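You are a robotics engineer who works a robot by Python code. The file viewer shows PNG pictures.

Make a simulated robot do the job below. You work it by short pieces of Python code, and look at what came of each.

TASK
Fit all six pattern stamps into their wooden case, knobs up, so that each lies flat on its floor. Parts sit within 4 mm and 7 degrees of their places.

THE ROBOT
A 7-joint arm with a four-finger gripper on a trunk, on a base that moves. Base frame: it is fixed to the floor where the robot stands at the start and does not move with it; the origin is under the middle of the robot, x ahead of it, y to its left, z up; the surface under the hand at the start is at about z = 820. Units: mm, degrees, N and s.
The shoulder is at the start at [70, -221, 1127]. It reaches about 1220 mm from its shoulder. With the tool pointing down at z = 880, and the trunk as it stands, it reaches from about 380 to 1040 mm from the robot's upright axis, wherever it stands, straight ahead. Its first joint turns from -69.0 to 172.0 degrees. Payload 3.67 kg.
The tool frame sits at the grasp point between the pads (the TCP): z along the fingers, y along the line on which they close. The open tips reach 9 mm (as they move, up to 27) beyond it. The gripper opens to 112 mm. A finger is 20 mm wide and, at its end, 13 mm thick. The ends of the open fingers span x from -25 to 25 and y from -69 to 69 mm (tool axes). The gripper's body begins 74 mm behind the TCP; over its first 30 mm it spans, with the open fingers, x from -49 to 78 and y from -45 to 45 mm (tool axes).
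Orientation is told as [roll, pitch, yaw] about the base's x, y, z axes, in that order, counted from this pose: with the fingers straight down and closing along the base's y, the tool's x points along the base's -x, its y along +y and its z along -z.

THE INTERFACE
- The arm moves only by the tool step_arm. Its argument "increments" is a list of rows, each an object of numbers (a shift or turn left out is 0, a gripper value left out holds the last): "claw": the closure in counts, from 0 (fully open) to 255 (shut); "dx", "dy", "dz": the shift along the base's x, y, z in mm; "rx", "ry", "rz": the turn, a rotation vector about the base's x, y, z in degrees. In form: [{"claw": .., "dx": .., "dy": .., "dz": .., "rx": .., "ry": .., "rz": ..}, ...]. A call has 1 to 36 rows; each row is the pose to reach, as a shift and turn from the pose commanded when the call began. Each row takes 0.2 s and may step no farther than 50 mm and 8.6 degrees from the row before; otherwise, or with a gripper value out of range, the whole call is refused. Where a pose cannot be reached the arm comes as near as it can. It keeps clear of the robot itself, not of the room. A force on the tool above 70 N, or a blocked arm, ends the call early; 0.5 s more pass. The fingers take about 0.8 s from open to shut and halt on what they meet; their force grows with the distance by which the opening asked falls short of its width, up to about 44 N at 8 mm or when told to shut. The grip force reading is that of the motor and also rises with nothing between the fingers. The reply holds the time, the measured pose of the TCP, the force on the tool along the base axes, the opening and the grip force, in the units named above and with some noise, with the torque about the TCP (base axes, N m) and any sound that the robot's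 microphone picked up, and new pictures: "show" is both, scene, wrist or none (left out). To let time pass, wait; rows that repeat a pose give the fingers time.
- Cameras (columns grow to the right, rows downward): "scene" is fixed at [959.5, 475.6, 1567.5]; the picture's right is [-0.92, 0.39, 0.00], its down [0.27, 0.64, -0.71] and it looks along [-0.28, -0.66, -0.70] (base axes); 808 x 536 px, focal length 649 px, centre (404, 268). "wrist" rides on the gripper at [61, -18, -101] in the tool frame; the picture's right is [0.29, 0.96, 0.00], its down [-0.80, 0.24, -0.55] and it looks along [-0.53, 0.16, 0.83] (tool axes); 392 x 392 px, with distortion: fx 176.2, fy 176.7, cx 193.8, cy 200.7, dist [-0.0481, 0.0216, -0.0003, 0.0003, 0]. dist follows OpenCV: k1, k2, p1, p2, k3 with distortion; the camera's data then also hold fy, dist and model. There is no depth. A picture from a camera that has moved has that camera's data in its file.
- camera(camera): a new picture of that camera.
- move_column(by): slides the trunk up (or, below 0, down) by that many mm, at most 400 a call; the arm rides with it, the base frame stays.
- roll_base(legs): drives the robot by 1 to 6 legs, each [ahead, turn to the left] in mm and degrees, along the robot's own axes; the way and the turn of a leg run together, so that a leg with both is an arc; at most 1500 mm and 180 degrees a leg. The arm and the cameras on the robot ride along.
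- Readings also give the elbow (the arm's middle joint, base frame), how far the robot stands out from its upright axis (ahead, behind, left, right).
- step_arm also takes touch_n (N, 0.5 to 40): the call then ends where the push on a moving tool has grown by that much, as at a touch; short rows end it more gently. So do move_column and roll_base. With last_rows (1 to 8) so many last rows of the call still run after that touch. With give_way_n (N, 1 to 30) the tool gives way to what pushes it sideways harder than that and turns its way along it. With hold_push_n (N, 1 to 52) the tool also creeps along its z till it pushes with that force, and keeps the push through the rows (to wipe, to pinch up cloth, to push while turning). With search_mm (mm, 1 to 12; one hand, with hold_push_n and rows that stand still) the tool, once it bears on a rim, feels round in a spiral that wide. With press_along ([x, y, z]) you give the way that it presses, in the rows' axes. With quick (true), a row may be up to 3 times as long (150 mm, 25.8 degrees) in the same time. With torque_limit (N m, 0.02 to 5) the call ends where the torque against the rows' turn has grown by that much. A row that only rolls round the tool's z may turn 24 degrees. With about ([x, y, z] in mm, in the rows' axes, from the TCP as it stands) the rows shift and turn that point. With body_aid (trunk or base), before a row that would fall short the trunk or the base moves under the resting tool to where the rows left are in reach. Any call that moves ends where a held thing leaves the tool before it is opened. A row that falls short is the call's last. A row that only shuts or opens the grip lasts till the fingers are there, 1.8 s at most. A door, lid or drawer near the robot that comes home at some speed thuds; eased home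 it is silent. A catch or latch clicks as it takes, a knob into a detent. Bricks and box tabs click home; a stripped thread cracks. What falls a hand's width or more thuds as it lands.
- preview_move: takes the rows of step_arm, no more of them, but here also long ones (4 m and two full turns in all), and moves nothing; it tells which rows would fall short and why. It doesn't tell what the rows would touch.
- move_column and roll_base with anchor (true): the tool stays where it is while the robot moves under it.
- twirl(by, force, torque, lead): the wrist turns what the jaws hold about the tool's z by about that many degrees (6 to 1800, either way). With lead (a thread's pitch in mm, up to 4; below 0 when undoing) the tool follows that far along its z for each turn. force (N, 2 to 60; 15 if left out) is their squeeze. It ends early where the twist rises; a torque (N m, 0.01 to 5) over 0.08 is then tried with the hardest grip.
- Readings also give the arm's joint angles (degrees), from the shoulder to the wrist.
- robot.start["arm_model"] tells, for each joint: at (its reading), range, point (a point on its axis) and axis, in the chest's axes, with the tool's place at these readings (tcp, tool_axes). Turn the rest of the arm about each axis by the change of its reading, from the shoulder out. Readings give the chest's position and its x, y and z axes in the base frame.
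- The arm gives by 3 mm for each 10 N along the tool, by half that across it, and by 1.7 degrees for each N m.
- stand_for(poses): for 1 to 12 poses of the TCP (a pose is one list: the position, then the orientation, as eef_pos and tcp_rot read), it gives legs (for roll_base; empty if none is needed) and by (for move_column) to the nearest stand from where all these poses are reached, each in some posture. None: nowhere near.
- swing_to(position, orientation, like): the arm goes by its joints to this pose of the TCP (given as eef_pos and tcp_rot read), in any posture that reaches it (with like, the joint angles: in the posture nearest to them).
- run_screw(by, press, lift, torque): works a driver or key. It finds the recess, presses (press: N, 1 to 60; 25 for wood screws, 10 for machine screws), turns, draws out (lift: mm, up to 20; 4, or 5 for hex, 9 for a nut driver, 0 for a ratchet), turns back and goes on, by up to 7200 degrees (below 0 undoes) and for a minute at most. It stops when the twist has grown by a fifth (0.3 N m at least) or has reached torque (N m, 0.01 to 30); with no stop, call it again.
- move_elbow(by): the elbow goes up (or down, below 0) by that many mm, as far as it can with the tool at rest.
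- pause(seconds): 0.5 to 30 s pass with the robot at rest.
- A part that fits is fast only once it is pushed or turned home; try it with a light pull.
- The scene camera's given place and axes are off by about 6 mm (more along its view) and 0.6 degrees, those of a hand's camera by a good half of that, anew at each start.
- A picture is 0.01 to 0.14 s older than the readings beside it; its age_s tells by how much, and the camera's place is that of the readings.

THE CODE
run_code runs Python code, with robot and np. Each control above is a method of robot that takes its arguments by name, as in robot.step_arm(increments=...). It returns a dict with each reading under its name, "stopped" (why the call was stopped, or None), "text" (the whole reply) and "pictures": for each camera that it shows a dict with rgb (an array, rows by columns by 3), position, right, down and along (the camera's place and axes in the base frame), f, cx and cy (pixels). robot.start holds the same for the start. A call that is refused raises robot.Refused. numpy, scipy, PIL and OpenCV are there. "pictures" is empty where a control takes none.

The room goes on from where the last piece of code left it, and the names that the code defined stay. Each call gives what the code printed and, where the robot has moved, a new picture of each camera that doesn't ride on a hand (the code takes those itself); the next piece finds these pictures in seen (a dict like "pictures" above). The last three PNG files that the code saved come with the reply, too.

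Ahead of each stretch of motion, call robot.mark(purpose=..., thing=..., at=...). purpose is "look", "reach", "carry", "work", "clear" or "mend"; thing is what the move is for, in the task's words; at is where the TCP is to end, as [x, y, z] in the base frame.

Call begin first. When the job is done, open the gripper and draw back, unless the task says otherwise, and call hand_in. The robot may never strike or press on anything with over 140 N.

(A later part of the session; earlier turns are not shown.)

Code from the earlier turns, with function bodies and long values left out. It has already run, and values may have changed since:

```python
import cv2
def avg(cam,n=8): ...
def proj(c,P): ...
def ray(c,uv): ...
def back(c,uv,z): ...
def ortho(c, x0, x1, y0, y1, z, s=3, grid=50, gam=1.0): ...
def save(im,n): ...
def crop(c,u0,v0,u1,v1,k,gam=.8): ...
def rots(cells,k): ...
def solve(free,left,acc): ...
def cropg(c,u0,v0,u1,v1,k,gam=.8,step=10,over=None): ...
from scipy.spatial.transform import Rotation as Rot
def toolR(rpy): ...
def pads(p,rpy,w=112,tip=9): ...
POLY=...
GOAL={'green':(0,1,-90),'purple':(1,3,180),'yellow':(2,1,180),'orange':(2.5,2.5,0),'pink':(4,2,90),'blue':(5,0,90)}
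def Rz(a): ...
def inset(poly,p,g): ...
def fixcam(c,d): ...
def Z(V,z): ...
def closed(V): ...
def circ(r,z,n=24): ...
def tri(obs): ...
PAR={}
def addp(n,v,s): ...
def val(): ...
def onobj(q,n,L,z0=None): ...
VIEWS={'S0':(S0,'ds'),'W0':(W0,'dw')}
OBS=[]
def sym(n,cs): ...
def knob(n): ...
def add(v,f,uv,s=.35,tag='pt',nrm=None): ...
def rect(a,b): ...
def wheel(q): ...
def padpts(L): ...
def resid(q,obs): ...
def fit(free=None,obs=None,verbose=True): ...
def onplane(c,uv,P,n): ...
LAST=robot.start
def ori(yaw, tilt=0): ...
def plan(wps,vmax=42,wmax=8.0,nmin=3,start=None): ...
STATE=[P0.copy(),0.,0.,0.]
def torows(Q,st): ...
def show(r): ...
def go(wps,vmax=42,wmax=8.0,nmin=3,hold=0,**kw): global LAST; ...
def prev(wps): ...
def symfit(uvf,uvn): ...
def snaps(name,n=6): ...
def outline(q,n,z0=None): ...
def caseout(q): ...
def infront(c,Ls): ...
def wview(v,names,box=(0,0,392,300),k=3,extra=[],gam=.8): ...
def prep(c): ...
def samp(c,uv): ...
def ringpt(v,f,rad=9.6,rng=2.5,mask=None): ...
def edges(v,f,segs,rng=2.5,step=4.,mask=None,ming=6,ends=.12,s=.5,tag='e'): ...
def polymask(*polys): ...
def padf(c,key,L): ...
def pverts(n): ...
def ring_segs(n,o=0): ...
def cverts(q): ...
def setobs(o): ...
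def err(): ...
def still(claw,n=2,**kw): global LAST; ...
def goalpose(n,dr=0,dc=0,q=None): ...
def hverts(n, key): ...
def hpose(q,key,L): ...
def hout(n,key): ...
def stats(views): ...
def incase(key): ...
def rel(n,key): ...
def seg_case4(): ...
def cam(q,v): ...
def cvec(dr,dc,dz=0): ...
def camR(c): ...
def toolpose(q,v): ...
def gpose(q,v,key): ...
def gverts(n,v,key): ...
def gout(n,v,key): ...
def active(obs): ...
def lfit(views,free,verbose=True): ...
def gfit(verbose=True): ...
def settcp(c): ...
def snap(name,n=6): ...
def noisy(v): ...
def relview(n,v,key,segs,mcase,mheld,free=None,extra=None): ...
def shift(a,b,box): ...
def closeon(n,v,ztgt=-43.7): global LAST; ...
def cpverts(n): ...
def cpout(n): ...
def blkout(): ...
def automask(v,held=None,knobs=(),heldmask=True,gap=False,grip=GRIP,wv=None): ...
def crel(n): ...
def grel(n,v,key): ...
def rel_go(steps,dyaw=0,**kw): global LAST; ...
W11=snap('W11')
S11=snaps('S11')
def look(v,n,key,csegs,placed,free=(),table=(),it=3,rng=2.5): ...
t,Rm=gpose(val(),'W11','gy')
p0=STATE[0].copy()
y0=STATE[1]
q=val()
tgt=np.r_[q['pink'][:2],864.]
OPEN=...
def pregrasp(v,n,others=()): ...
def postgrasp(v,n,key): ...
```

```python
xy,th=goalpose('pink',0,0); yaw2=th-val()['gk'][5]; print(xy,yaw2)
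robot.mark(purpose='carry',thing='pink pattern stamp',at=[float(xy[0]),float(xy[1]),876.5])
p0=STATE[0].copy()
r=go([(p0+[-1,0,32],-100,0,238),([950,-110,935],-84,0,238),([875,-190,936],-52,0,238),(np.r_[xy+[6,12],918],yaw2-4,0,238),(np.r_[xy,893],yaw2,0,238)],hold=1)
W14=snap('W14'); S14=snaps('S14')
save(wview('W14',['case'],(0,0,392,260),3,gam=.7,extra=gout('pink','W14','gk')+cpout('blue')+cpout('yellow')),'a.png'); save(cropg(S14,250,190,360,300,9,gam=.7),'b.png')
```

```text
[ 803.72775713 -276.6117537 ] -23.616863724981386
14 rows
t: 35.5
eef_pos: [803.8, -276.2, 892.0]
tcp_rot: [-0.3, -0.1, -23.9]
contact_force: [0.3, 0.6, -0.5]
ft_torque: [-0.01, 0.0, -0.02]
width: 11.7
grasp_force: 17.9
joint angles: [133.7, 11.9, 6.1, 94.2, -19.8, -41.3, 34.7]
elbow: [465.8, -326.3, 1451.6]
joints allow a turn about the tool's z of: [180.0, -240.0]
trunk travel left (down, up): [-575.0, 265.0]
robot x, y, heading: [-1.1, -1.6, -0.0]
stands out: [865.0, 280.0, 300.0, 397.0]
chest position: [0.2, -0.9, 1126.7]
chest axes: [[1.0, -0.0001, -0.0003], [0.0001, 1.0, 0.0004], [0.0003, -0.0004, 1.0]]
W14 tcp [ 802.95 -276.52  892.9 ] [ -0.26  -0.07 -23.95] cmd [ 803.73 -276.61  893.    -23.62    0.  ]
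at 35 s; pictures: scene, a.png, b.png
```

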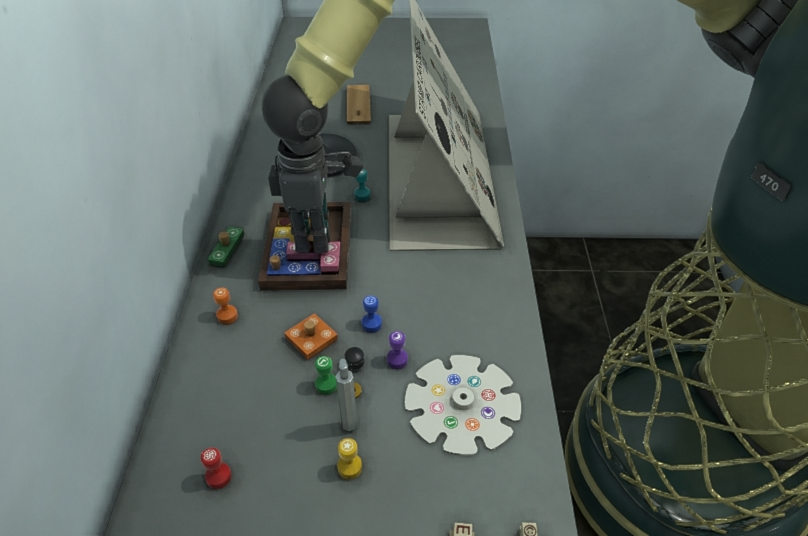

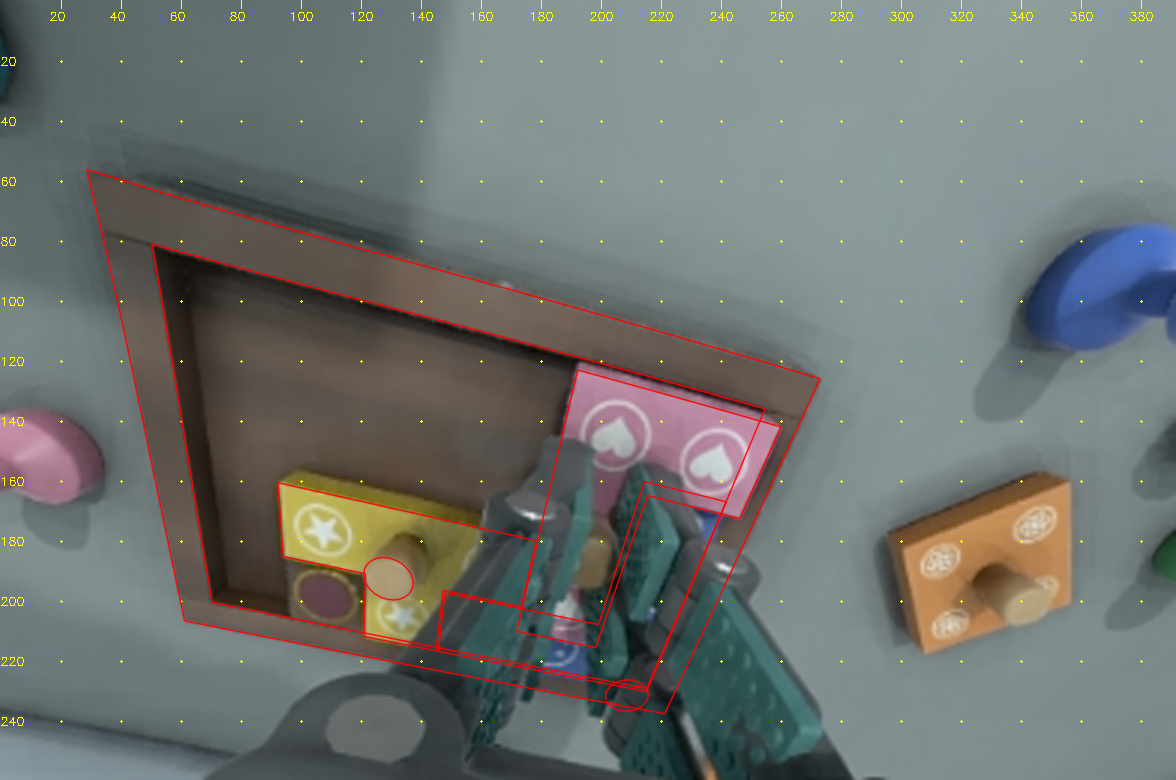

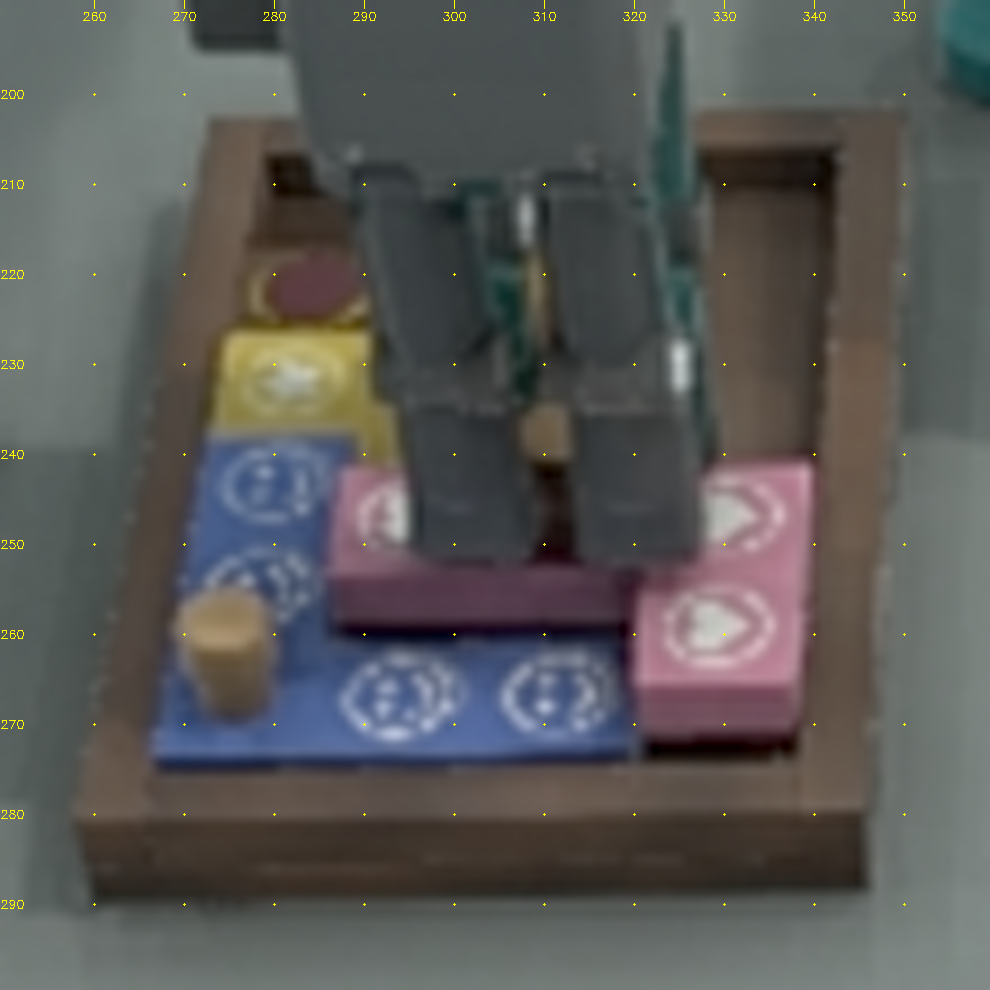

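```python
def look(v,n,key,csegs,placed,free=(),table=(),it=3,rng=2.5,edge_for=None):
    PAR['n'+v][2]=np.array([.7,.7,.7,.15,.15,.15])
    for i in range(it):
        g=rng-(rng-1.5)*i/(it-1)
        m=automask(v,(n,key),[k+'C' for k in placed]+list(table))
        setobs(edges(v,cverts,csegs,mask=m,rng=g,tag='case',s=.6,ming=4,step=6))
        for k in placed:
            if edge_for is None or k in edge_for: setobs(edges(v,cpverts(k),ring_segs(len(POLY[k])),mask=m,rng=g,tag=k+'C',step=5))
        for k in table: setobs(edges(v,pverts(k),ring_segs(len(POLY[k])),mask=m,rng=g,tag=k,step=6))
        setobs(edges(v,gverts(n,v,key),ring_segs(len(POLY[n])),mask=automask(v,gap=True),rng=1.6,tag='held',step=3))
        fr=['n'+v]+list(free); fit(fr,[o for o in OBS if set(fr)&active([o])],False)
    print(v,grel(n,v,key),'n',PAR['n'+v][0].round(2)); stats([v])
    for k in placed: print(k,crel(k))
from matplotlib.path import Path as MP
def sd(P,V):
    a=V;b=np.roll(V,-1,0);d=b-a; t=np.clip(((P[:,None]-a)*d).sum(-1)/(d*d).sum(-1),0,1); D=np.linalg.norm(P[:,None]-a-t[...,None]*d,axis=-1).min(1)
    return np.where(MP(V).contains_points(P),-D,D)
def clear(n,placed,x,detail=False):
    q=val(); p=q['p'][0]
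    def poly(k,d): r_,c_,g=GOAL[k]; return inset(POLY[k],p,q['g'][0])@Rz(g+d[2])[:2,:2].T+[(r_-2.5)*p+d[0],(c_-1.5)*p+d[1]]
    V=poly(n,x); P=np.vstack([np.linspace(a,b,30) for a,b in zip(V,np.roll(V,-1,0))])
    bx,by=q['cb']; out={'wall':(-sd(P,rect(*q['ci']))).min(),'block':sd(P,np.array([(-2*p+bx,-70),(-p-bx,-70),(-p-bx,-p-by),(-2*p+bx,-p-by)])).min()}
    for k in placed: d,a=crel(k); out[k]=sd(P,poly(k,[d[0],d[1],a])).min()
    return {k:round(float(v),2) for k,v in out.items()} if detail else min(out.values())
def best(n,placed):
    G=np.arange(-1.2,1.21,.15); res=sorted(((clear(n,placed,(a,b,0)),a,b) for a in G for b in G),reverse=True)
    top=np.array([x for x in res if x[0]>res[0][0]-.08]); m=top[:,1:].mean(0); print('best',m.round(2),clear(n,placed,(*m,0),True)); return m
PL=['blue','yellow']
setobs(edges('S12',cpverts('yellow'),[(0,1),(7,0),(6,7),(5,6),(3,4,.3,1)],mask=automask('S12',knobs=['yellowC'],grip=None),rng=1.3,tag='yellowC',step=3))
setobs(edges('S14',gverts('pink','W14','gk'),[(2,3),(3,4),(1,2,.3,1),(5,0),(4,5,0,.2),(4,5,.87,1)],rng=1.4,tag='held',step=3))
look('W14','pink','gk',[(2,3),(6,7),(7,4),(3,0),(4,5,0,.4),(5,6,.6,1),(16,17),(19,16)],PL,['yellowC','gk'],['orange'],edge_for=['yellow'])
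r=gfit(False); print(grel('pink','W14','gk'),[ (k,crel(k)) for k in PL],{k:val()[k].round(2) for k in('p','g','ci','cb','case','gk')}); stats(['W14','S14','S12'])
m=best('pink',PL)
save(wview('W14',['case'],(40,60,290,250),5,gam=.7,extra=gout('pink','W14','gk')+cpout('blue')+cpout('yellow')+blkout()),'a.png')
save(cropg(cam(val(),'S14'),250,190,360,300,9,gam=.7,over=gout('pink','W14','gk')+cpout('blue')+caseout(val())),'b.png')
```

```text
Traceback (most recent call last):
  File "code35", line 15, in <module>
    from matplotlib.path import Path as MP
ModuleNotFoundError: No module named 'matplotlib'
at 35 s; pictures: none, as the robot has not moved
```

```python
def sd(P,V):
    a=V;b=np.roll(V,-1,0);d=b-a; t=np.clip(((P[:,None]-a)*d).sum(-1)/(d*d).sum(-1),0,1); D=np.linalg.norm(P[:,None]-a-t[...,None]*d,axis=-1).min(1)
    u=a-P[:,None]; w=b-P[:,None]; ang=np.arctan2(u[...,0]*w[...,1]-u[...,1]*w[...,0],(u*w).sum(-1)).sum(1)
    return np.where(abs(ang)>3,-D,D)
def clear(n,placed,x,detail=False):
    q=val(); p=q['p'][0]
    def poly(k,d): r_,c_,g=GOAL[k]; return inset(POLY[k],p,q['g'][0])@Rz(g+d[2])[:2,:2].T+[(r_-2.5)*p+d[0],(c_-1.5)*p+d[1]]
    V=poly(n,x); P=np.vstack([np.linspace(a,b,30) for a,b in zip(V,np.roll(V,-1,0))])
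    bx,by=q['cb']; out={'wall':(-sd(P,rect(*q['ci']))).min(),'block':sd(P,np.array([(-2*p+bx,-70),(-p-bx,-70),(-p-bx,-p-by),(-2*p+bx,-p-by)])).min()}
    for k in placed: d,a=crel(k); out[k]=sd(P,poly(k,[d[0],d[1],a])).min()
    return {k:round(float(v),2) for k,v in out.items()} if detail else min(out.values())
def best(n,placed):
    G=np.arange(-1.2,1.21,.15); res=sorted(((clear(n,placed,(a,b,0)),a,b) for a in G for b in G),reverse=True)
    top=np.array([x for x in res if x[0]>res[0][0]-.08]); m=top[:,1:].mean(0); print('best',m.round(2),clear(n,placed,(*m,0),True)); return m
PL=['blue','yellow']
setobs(edges('S12',cpverts('yellow'),[(0,1),(7,0),(6,7),(5,6),(3,4,.3,1)],mask=automask('S12',knobs=['yellowC'],grip=None),rng=1.3,tag='yellowC',step=3))
setobs(edges('S14',gverts('pink','W14','gk'),[(2,3),(3,4),(1,2,.3,1),(5,0),(4,5,0,.2),(4,5,.87,1)],rng=1.4,tag='held',step=3))
look('W14','pink','gk',[(2,3),(6,7),(7,4),(3,0),(4,5,0,.4),(5,6,.6,1),(16,17),(19,16)],PL,['yellowC','gk'],['orange'],edge_for=['yellow'])
r=gfit(False); print(grel('pink','W14','gk'),[ (k,crel(k)) for k in PL],{k:val()[k].round(2) for k in('p','g','ci','cb','case','gk')}); stats(['W14','S14','S12'])
m=best('pink',PL)
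save(wview('W14',['case'],(40,60,290,250),5,gam=.7,extra=gout('pink','W14','gk')+cpout('blue')+cpout('yellow')+blkout()),'a.png')
save(cropg(cam(val(),'S14'),250,190,360,300,9,gam=.7,over=gout('pink','W14','gk')+cpout('blue')+caseout(val())),'b.png')
```

```text
W14 {'d': array([-0.89,  0.72, 15.72]), 'yaw': np.float64(-0.34), 'up': array([0.15, 0.24])} n [-0.14 -0.31 -0.47  0.01 -0.04 -0.04]
W14 case 120 med 0.13 n>0.7 17 
W14 yellowC 25 med 0.1 n>0.7 0 
W14 orange 26 med 0.12 n>0.7 0 
W14 held 42 med 0.1 n>0.7 0 
blue (array([ 0.1 , -0.15]), np.float64(0.24))
yellow (array([ 0.41, -0.05]), np.float64(-0.29))
{'d': array([-0.89,  0.77, 15.81]), 'yaw': np.float64(-0.33), 'up': array([0.17, 0.23])} [('blue', (array([ 0.08, -0.17]), np.float64(0.24))), ('yellow', (array([ 0.36, -0.11]), np.float64(-0.27)))] {'p': array([28.]), 'g': array([0.45]), 'ci': array([84.28, 56.51]), 'cb': array([0.42, 0.5 ]), 'case': array([ 801.39, -320.75,   68.48]), 'gk': array([  0.06,  -0.13, -43.81,   0.11,  -0.13, 182.13])}
S12 yellowC 25 med 0.23 n>0.7 2 
S14 held 23 med 0.23 n>0.7 2 
W14 case 120 med 0.11 n>0.7 17 
W14 yellowC 25 med 0.11 n>0.7 0 
W14 orange 26 med 0.11 n>0.7 0 
W14 held 42 med 0.1 n>0.7 1 
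best [ 0.07 -0.  ] {'wall': 0.66, 'block': 56.96, 'blue': 0.62, 'yellow': 0.56}
at 35 s; pictures: a.png, b.png
```

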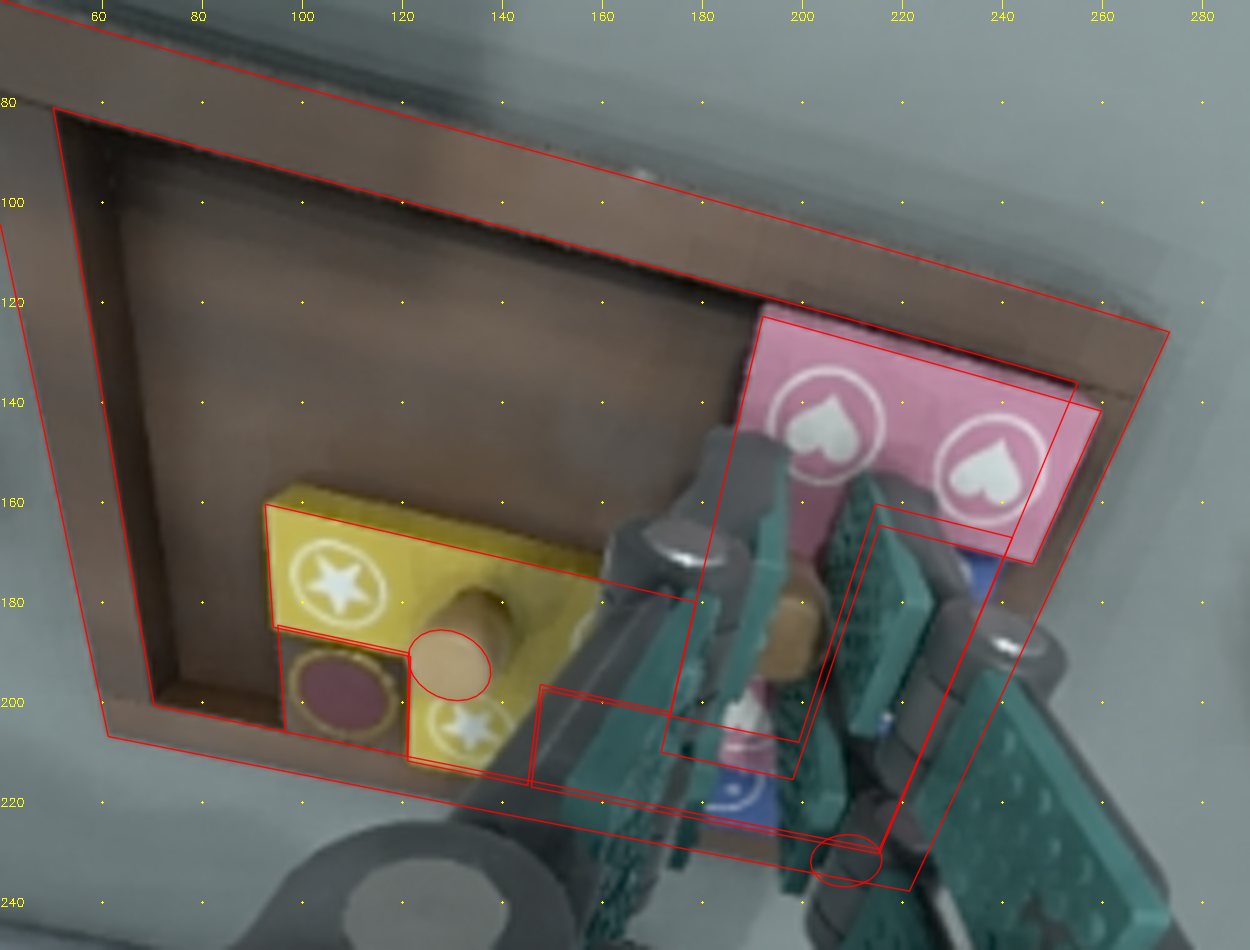

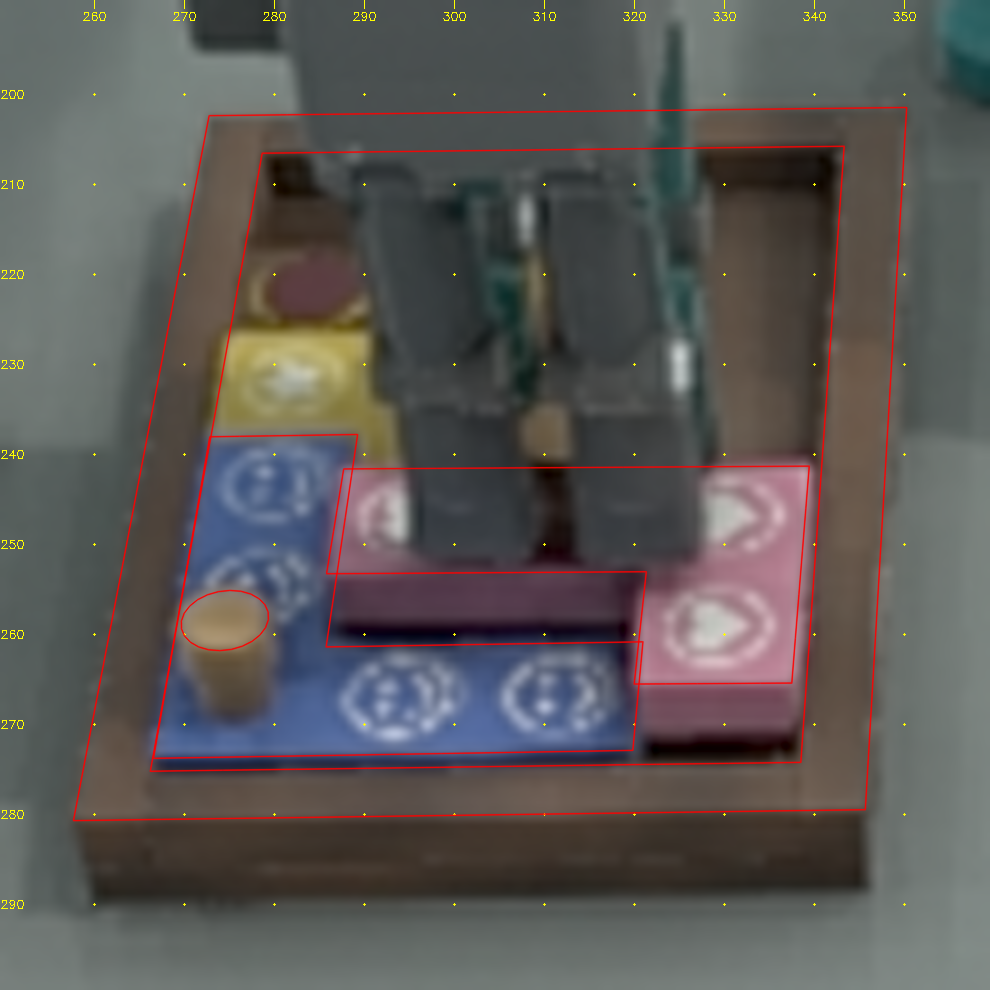

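```python
r=rel_go([(.96,-.77,-1),(.96,-.77,-2)],dyaw=.4)
W15=snap('W15')
segP=[(2,3),(6,7),(7,4),(3,0),(4,5,0,.4),(5,6,.6,1)]
look('W15','pink','gk',segP,PL,[],['orange'],edge_for=['yellow'])
g_=grel('pink','W15','gk'); print(clear('pink',PL,(*g_['d'][:2],g_['yaw']),True))
```

```text
t: 36.0
eef_pos: [804.9, -275.7, 890.8]
tcp_rot: [-0.2, 0.0, -23.4]
contact_force: [0.1, -0.9, 0.2]
ft_torque: [0.01, 0.01, -0.03]
width: 11.7
grasp_force: 18.5

stopped None
W15 tcp [ 805.53 -276.12  890.43] [ -0.18   0.02 -23.5 ] cmd [ 804.8  -276.    891.    -23.22    0.  ]
W15 {'d': array([ 0.44, -0.98, 13.93]), 'yaw': np.float64(0.21), 'up': array([0.12, 0.15])} n [-0.63 -0.06  0.03 -0.05 -0.02  0.06]
W15 case 120 med 0.18 n>0.7 17 
W15 yellowC 26 med 0.11 n>0.7 0 
W15 orange 27 med 0.07 n>0.7 0 
W15 held 46 med 0.1 n>0.7 0 
blue (array([ 0.08, -0.17]), np.float64(0.24))
yellow (array([ 0.36, -0.11]), np.float64(-0.27))
{'wall': 0.35, 'block': 57.46, 'blue': 0.18, 'yellow': 0.98}
at 36 s; pictures: scene
```

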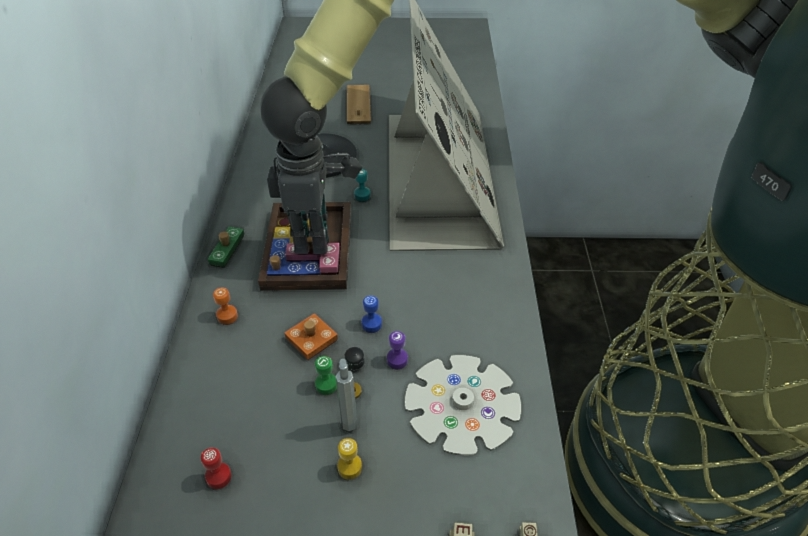

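```python
a,b=-.35,.8
r=rel_go([(a,b,-.5),(a,b,-1.5),(a,b,-2.7),(a,b,-4.2),(a,b,-6),(a,b,-8.5),(a,b,-11),(a,b,-12.8),(a,b,-13.9),(a,b,-14.7),(a,b,-15.4)],dyaw=-.1,touch_n=2.5)
W16=snap('W16'); S16=snaps('S16')
look('W16','pink','gk',[(2,3,.45,1),(6,7),(7,4),(3,0),(4,5,0,.4),(5,6,.6,1)],PL,[],['orange'],edge_for=['yellow'])
save(np.hstack([wview('W16',['case'],(60,40,300,260),4,gam=.7,extra=gout('pink','W16','gk')),cropg(S16,255,190,355,300,8,gam=.7)]),'a.png')
```

```text
t: 38.7
eef_pos: [801.9, -275.1, 877.5]
tcp_rot: [-0.2, -0.1, -23.4]
contact_force: [-0.2, 0.1, 0.8]
ft_torque: [-0.04, 0.01, 0.02]
width: 11.7
grasp_force: 17.4

stopped stopped in row 11: the force on the tool changed by as much as was asked; the commanded pose now lies on the row's line, as far along as the tool got
W16 tcp [ 803.1  -276.23  877.1 ] [ -0.18  -0.15 -23.4 ] cmd [ 803.1  -276.23  877.1   -23.32    0.  ]
W16 {'d': array([-0.42,  0.41,  0.17]), 'yaw': np.float64(0.15), 'up': array([0.13, 0.15])} n [ 0.19 -0.23 -0.4   0.    0.13 -0.1 ]
W16 case 120 med 0.19 n>0.7 16 
W16 yellowC 26 med 0.17 n>0.7 0 
W16 orange 29 med 0.07 n>0.7 0 
W16 held 47 med 0.1 n>0.7 0 
blue (array([ 0.08, -0.17]), np.float64(0.24))
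yellow (array([ 0.36, -0.11]), np.float64(-0.27))
at 39 s; pictures: scene, a.png
```

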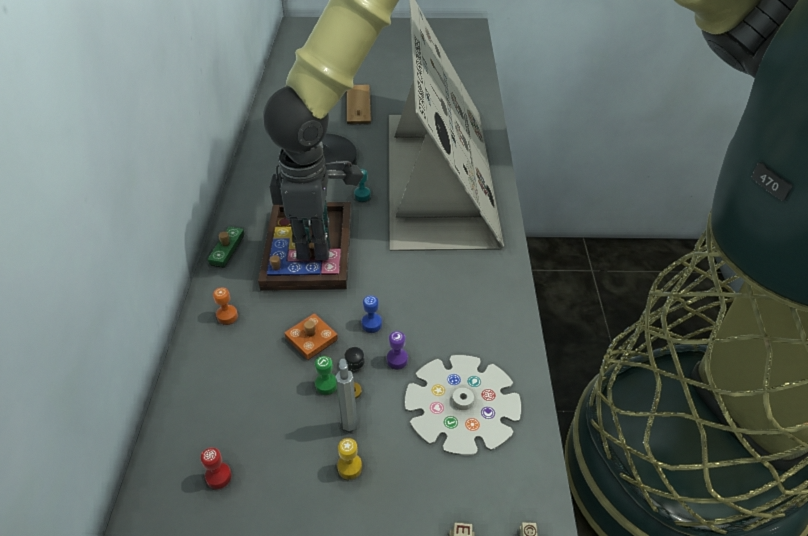

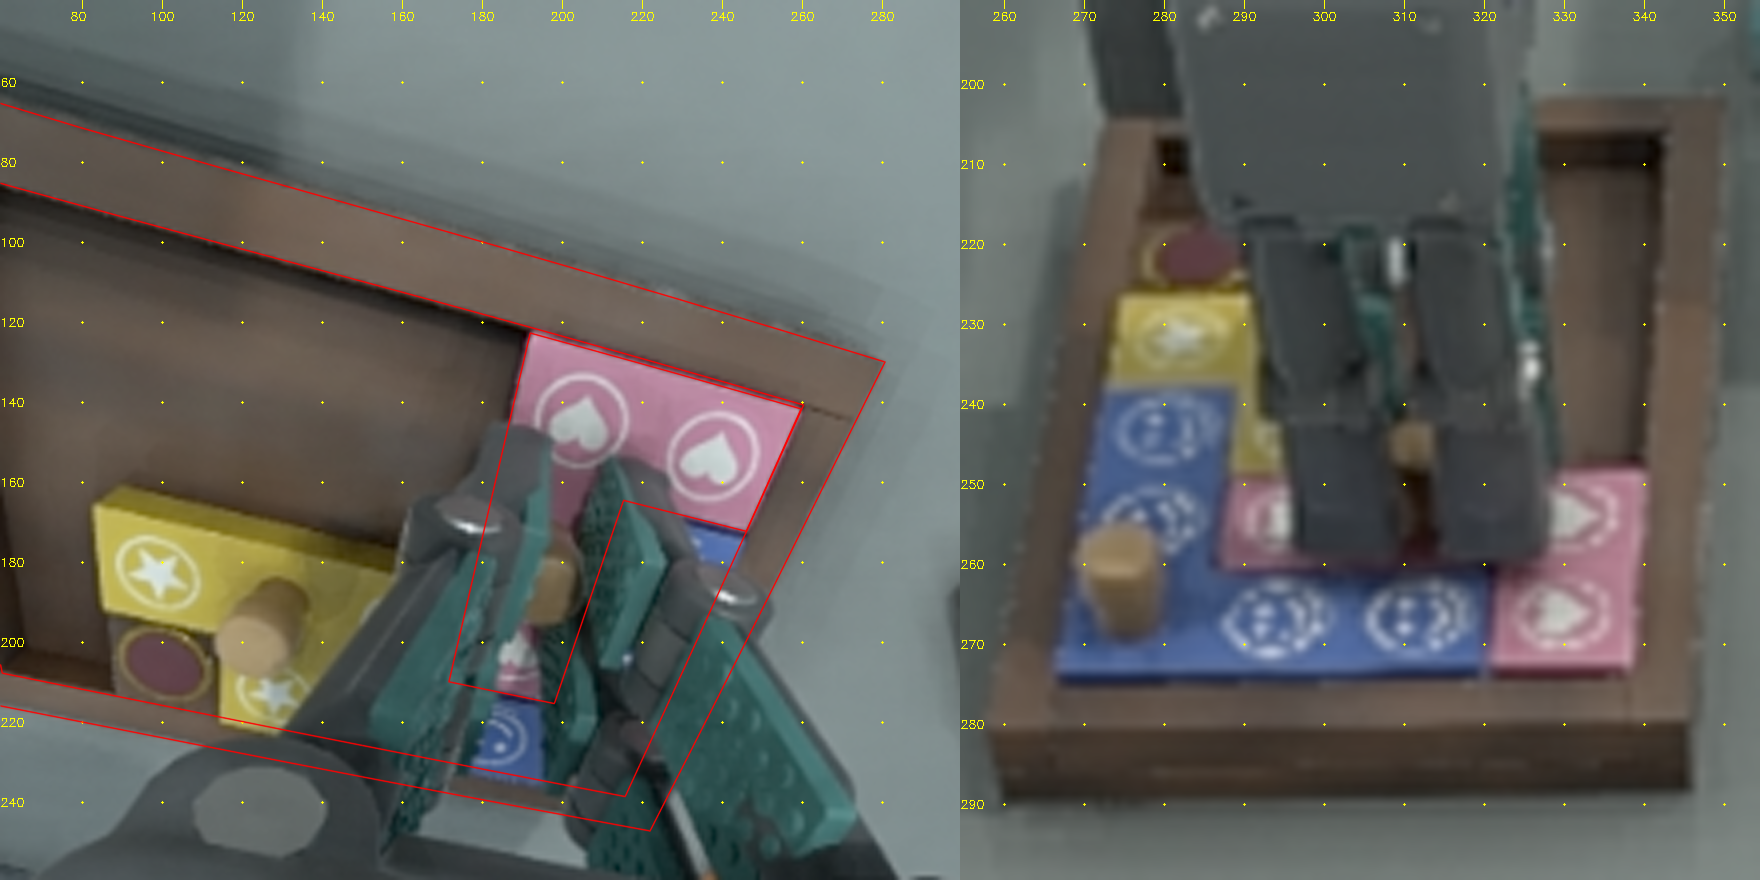

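```python
q=val(); zt=q['zt'][0]; cS=cam(q,'S0')
A=back(cS,(283,17),zt);B=back(cS,(103,530),zt); er=(B-A)/np.linalg.norm(B-A); nw=np.array([er[1],-er[0],0]); print(np.degrees(np.arctan2(er[1],er[0])),(A[:2]-q['green'][:2])@nw[:2])
G=np.r_[q['green'][:2],zt]
def strip(v,s0,s1):
    c=cam(q,v); prep(VIEWS[v][0]); c['up']=VIEWS[v][0]['up']
    ds=np.arange(20,70,.1); ss=np.linspace(s0,s1,300)
    im=samp(c,proj(c,G+ds[None,:,None]*nw+ss[:,None,None]*er))
    pr=im.mean((0,2)); im=np.clip((im-pr.min()+15)*3.,0,255).astype(np.uint8).copy()
    for d in range(20,70,5): cv2.line(im,((d-20)*10,0),((d-20)*10,10),(255,255,0),1); cv2.putText(im,str(d),((d-20)*10-8,24),0,.4,(255,255,0),1)
    cv2.putText(im,v,(5,290),0,.6,(255,0,0),1); print(v,ds[pr.argmin()]); return im
save(np.vstack([np.hstack([strip('W4',-20,120),strip('W10',-20,80),strip('W12',230,330)]),np.hstack([strip('S0',60,330),strip('W8',350,500),strip('W14',-120,0)])]),'a.png')
# side view of the hand in S16 with tool-frame lines x=-49,-45,...
c=cam(q,'S16'); t,Rm=W16['tcp'],toolR(W16['rpy'])
ov=[np.array([[x,y,-74],[x,y,-240]])@Rm.T+t for x,y in[(-49,14),(-49,-14)]]+[np.array([[-49,14,-74],[-49,-14,-74]])@Rm.T+t]
save(cropg(c,245,80,375,275,6,gam=.7,over=ov),'b.png')
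```

```text
66.1670657152548 42.360579454614
W4 44.10000000000034
W10 40.40000000000029
W12 42.900000000000325
S0 40.800000000000296
W8 39.10000000000027
W14 41.70000000000031
at 39 s; pictures: a.png, b.png
```

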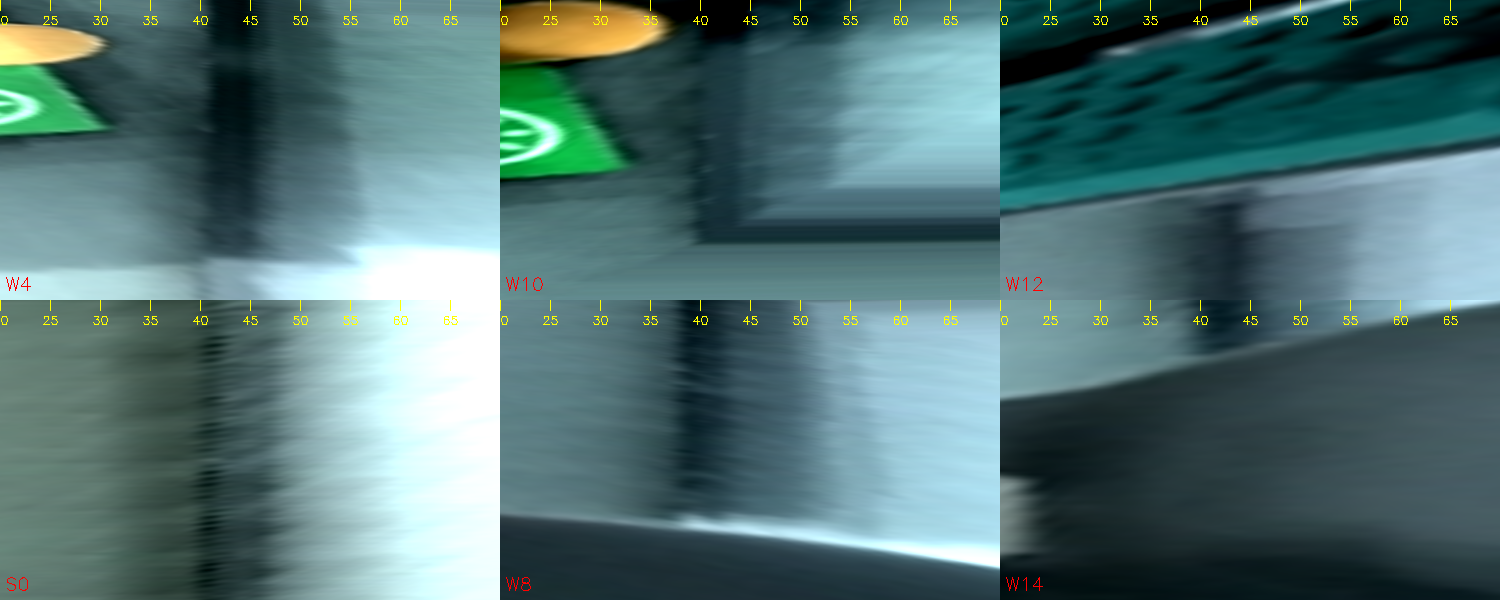

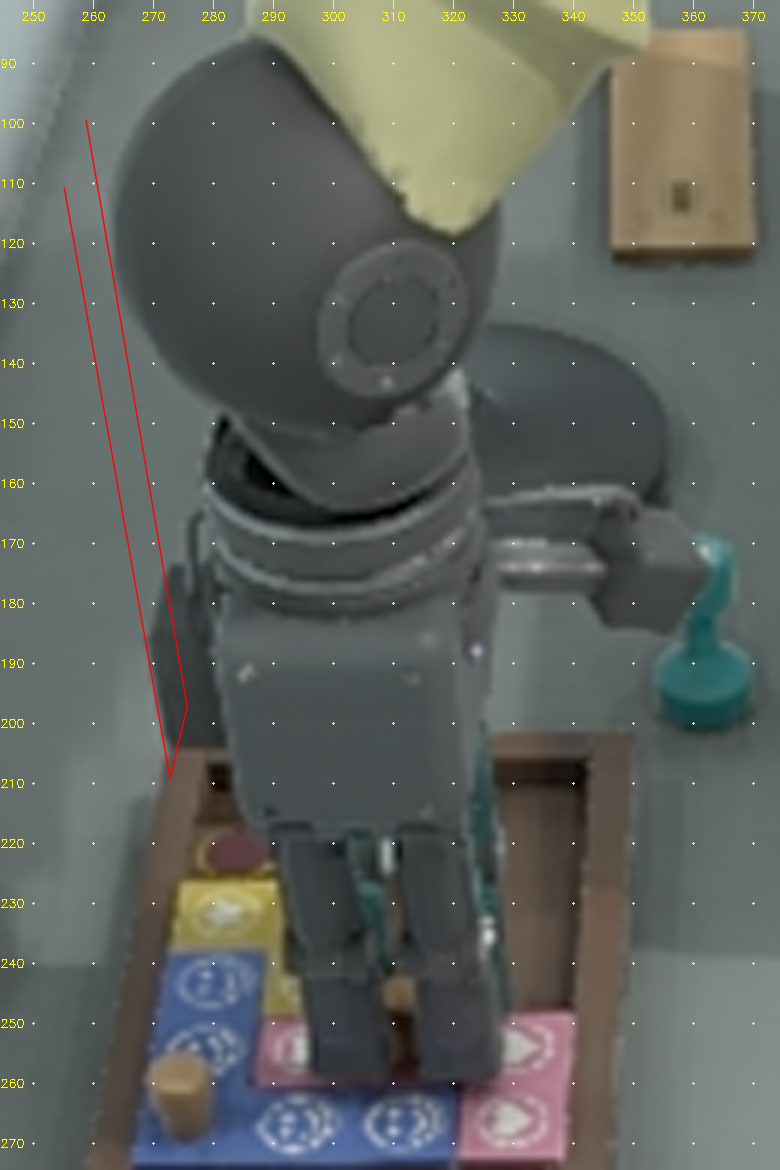

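```python
def ori(yaw,tilt=0): return Rot.from_euler('z',yaw,degrees=True)*Rot.from_euler('x',tilt,degrees=True)   # top of hand leans to tool -y
addp('pinkC',np.r_[goalpose('pink',0,.4)[0],158.6],[.7,.7,.7])
robot.mark(purpose='clear',thing='pink pattern stamp',at=[803,-276,915])
r=rel_go([(.7,0,0,238),(.7,0,0,202),(.7,0,0,202)])
q=val(); rim=np.r_[q['green'][:2],q['zt'][0]+31.3]; yg=-114.; up=ori(yg,8).apply([0,0,1]); print(up,nw)
tg=rim+14*up
robot.mark(purpose='reach',thing='green pattern stamp',at=tg.round(1).tolist())
p0=STATE[0].copy(); y0=STATE[1]
r=go([(p0+[0,0,24],y0,0,200),(p0+[30,-28,46],y0-32,3,195),(tg-30*nw+[0,0,50],yg+6,8,190),(tg+28*up-2*nw,yg,8,190)],hold=1)
W17=snap('W17'); S17=snaps('S17')
save(wview('W17',['green','case'],(0,0,392,280),3,extra=cpout('blue')+cpout('yellow')+cpout('pink')),'a.png')
c=cam(val(),'S17'); wl=[np.array([A+er*s+[0,0,z] -2*nw for s in(850,1000)]) for z in(0,)]
save(cropg(c,160,60,360,300,5,gam=.8),'b.png')
```

```text
t: 39.6
eef_pos: [802.4, -275.5, 876.2]
tcp_rot: [-0.2, -0.1, -23.4]
contact_force: [-0.1, 0.1, -0.3]
mean force: [0.06, -0.24, -0.22]
ft_torque: [0.01, -0.02, 0.0]
width: 23.6
grasp_force: 0.1

stopped None
[-0.12714095  0.0566068   0.99026807] [ 0.91472755 -0.40407116  0.        ]
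15 rows
t: 42.9
eef_pos: [921.9, -365.4, 893.3]
tcp_rot: [7.7, 0.0, -114.1]
contact_force: [0.9, -0.9, 0.3]
ft_torque: [0.01, -0.03, -0.02]
width: 28.1
grasp_force: 0.1
joint angles: [124.5, 1.5, -13.5, 75.6, 12.3, -42.6, 97.3]
elbow: [517.3, -243.9, 1395.4]
joints allow a turn about the tool's z of: [100.0, -310.0]
trunk travel left (down, up): [-575.0, 265.0]
robot x, y, heading: [-1.1, -1.6, -0.0]
stands out: [961.0, 280.0, 300.0, 413.0]
chest position: [-0.0, -0.8, 1127.1]
chest axes: [[1.0, 0.0, -0.0001], [0.0, 1.0, 0.0003], [0.0001, -0.0003, 1.0]]
W17 tcp [ 920.94 -367.61  893.4 ] [   7.66    0.15 -114.12] cmd [ 920.84 -368.04  893.93 -114.      8.  ]
at 43 s; pictures: scene, a.png, b.png
```

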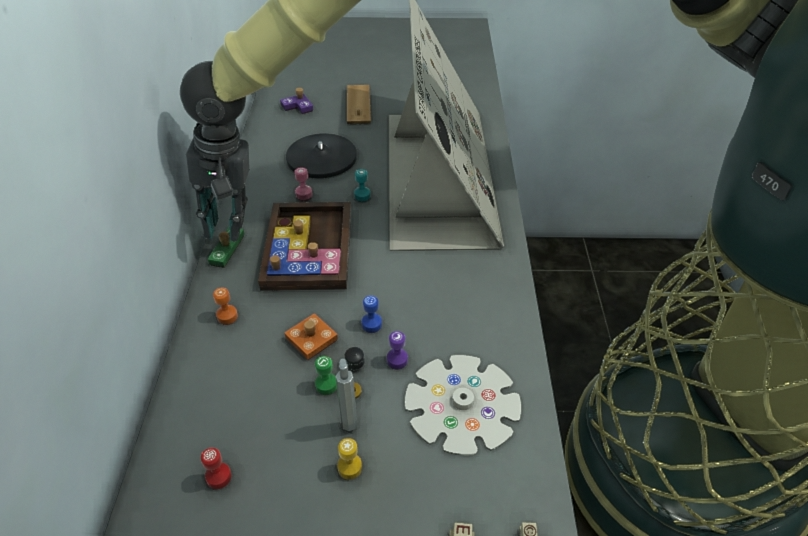

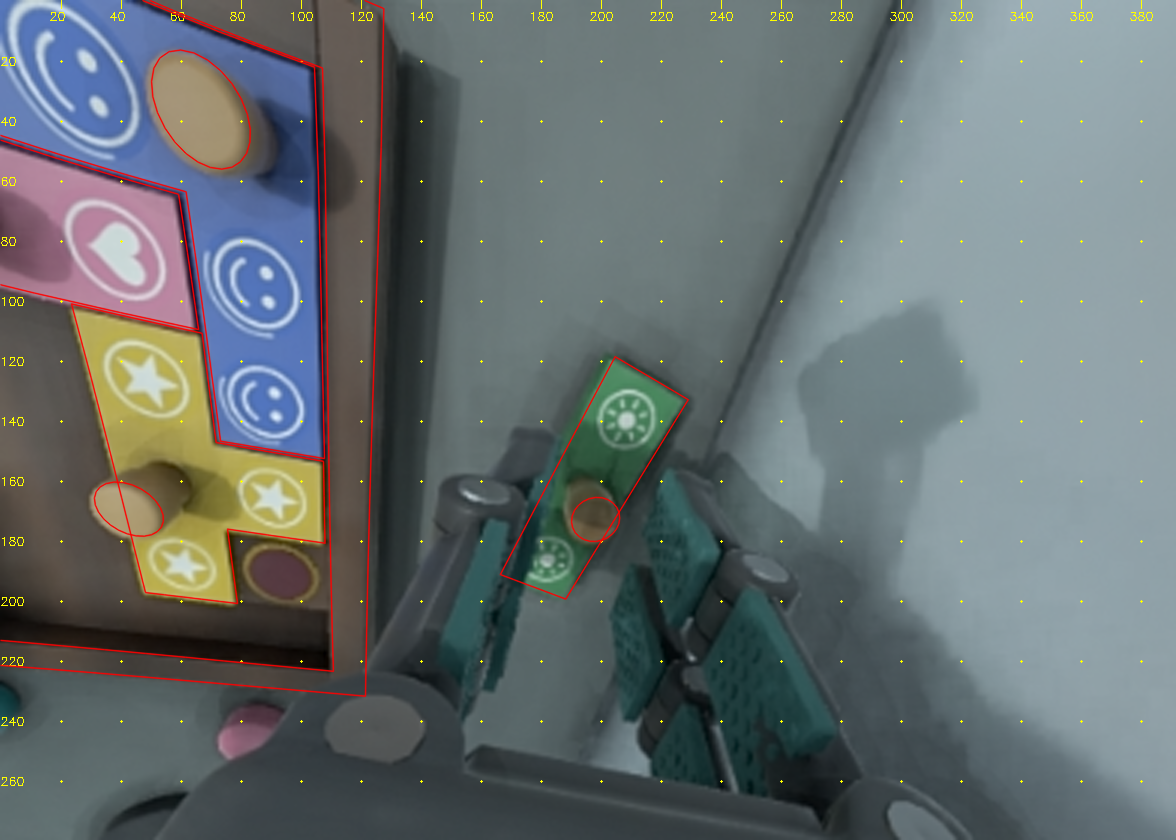

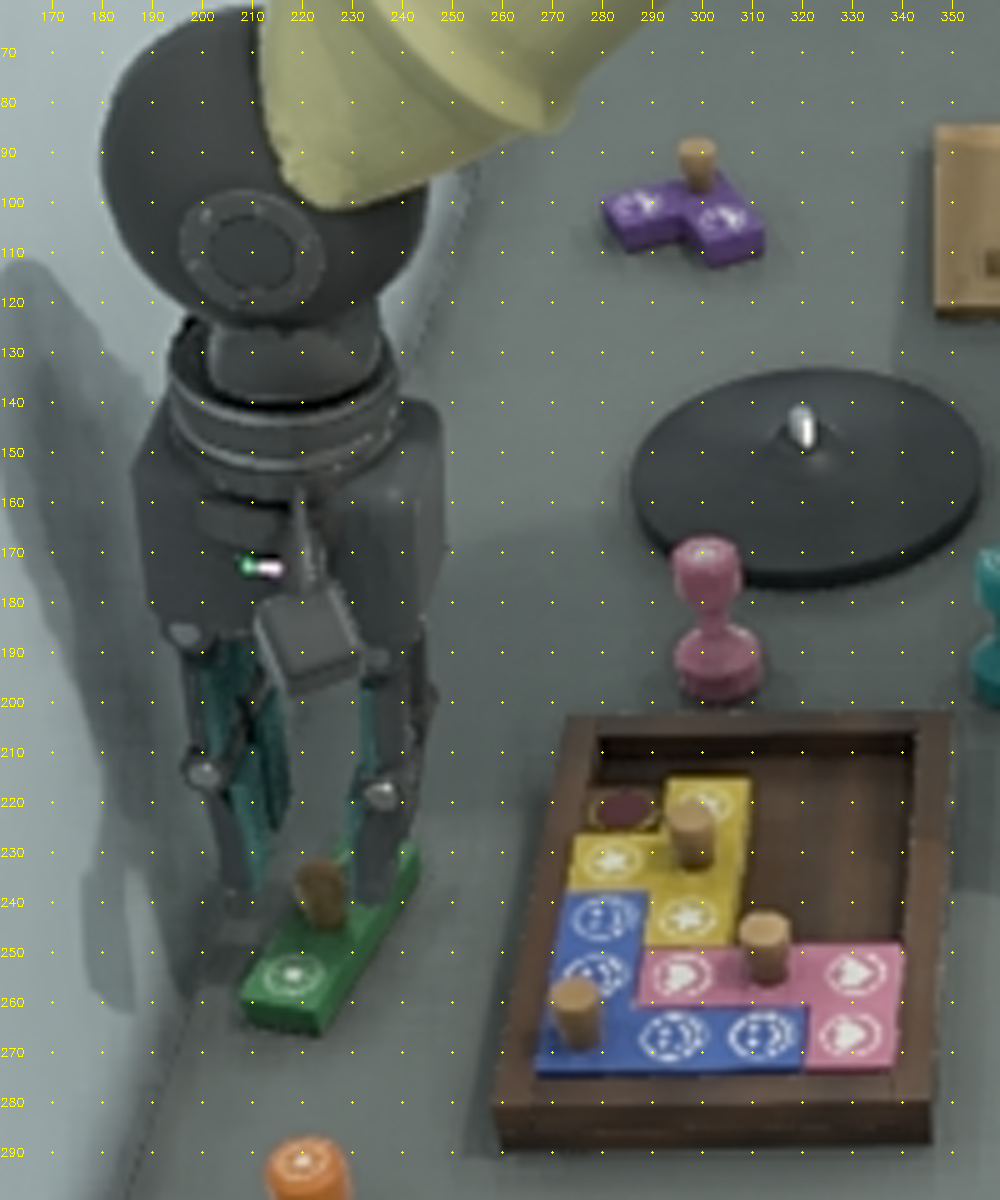

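```python
PL=['blue','yellow','pink']
v='W17'; PAR['n'+v][2]=np.array([.7,.7,.7,.15,.15,.15])
for i in range(2):
    m=automask(v,None,[k+'C' for k in PL]+['green'],grip=OPEN)
    setobs(edges(v,cverts,[(4,5),(7,4),(3,0)],mask=m,rng=1.8,tag='case',s=.6,ming=4,step=6))
    setobs(edges(v,cpverts('yellow'),[(0,1),(1,2),(2,3),(3,4)],mask=m,rng=1.5,tag='yellowC',step=4))
    setobs(edges(v,cpverts('pink'),[(4,5,.65,1)],mask=m,rng=1.5,tag='pinkC',step=4))
    setobs(edges(v,pverts('green'),ring_segs(4),mask=m,rng=1.8,tag='green',step=4))
    ms=automask('S17',knobs=['pinkC','yellowC'],grip=None)
    setobs(edges('S17',cpverts('pink'),ring_segs(6),mask=ms,rng=1.2,tag='pinkC',step=3))
    setobs(edges('S17',cpverts('yellow'),ring_segs(8),mask=ms,rng=1.2,tag='yellowC',step=3))
    fr=['n'+v,'yellowC','pinkC','green']; fit(fr,[o for o in OBS if set(fr)&active([o])],False)
stats([v,'S17']); print([(k,crel(k)) for k in PL],val()['green'],val()['n'+v])
q=val(); t,Rm=toolpose(q,v); rim=np.r_[q['green'][:2],q['zt'][0]+31.3]; d=rim+14*Rm[:,2]-t; print(d)
r=go([(STATE[0]+d,-114,8,194)],vmax=11,hold=1)
W18=snap('W18'); S18=snaps('S18')
pregrasp('W18','green')
q=val(); t,Rm=toolpose(q,'W18'); print('rim in tool',(rim-t)@Rm)
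save(np.hstack([wview('W18',['green'],(130,80,280,240),6),cropg(S18,170,140,270,300,6,gam=.8)]),'a.png')
```

```text
W17 case 67 med 0.11 n>0.7 0 
W17 yellowC 38 med 0.07 n>0.7 0 
W17 pinkC 10 med 0.12 n>0.7 1 
W17 green 28 med 0.09 n>0.7 1 
S17 pinkC 39 med 0.22 n>0.7 3 
S17 yellowC 30 med 0.3 n>0.7 5 
[('blue', (array([ 0.08, -0.17]), np.float64(0.24))), ('yellow', (array([ 0.24, -0.24]), np.float64(-0.42))), ('pink', (array([-0.19,  0.62]), np.float64(0.27)))] [ 928.00890195 -371.22724968   53.71054726] [ 1.11747856  0.12461263  0.15712402  0.038383    0.01966092 -0.01967682]
[  4.23669652  -3.01820037 -27.34095127]
6 rows
t: 44.4
eef_pos: [924.6, -369.6, 866.8]
tcp_rot: [7.9, 0.2, -113.9]
contact_force: [-0.6, 0.5, 0.3]
ft_torque: [-0.01, -0.02, -0.02]
width: 26.7
grasp_force: 0.1
joint angles: [122.3, 1.9, -13.4, 74.7, 12.5, -41.2, 97.0]
elbow: [527.8, -247.6, 1374.2]
joints allow a turn about the tool's z of: [100.0, -310.0]
trunk travel left (down, up): [-575.0, 265.0]
robot x, y, heading: [-1.1, -1.6, -0.0]
stands out: [964.0, 280.0, 300.0, 416.0]
chest position: [0.2, -0.8, 1127.1]
chest axes: [[1.0, 0.0, -0.0002], [0.0, 1.0, 0.0003], [0.0002, -0.0003, 1.0]]
W18 tcp [ 925.53 -371.32  867.57] [   7.91    0.12 -114.01] cmd [ 925.07 -371.06  866.59 -114.      8.  ]
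green [ 928.01 -371.23   53.7 ] knob in tool [ -0.62  -4.04 -46.11] n [ 0.03  0.39 -0.3  -0.    0.    0.03]
W18 green 26 med 0.13 n>0.7 5 
rim in tool [ -0.69032649   0.27377588 -15.11130351]
at 44 s; pictures: scene, a.png
```

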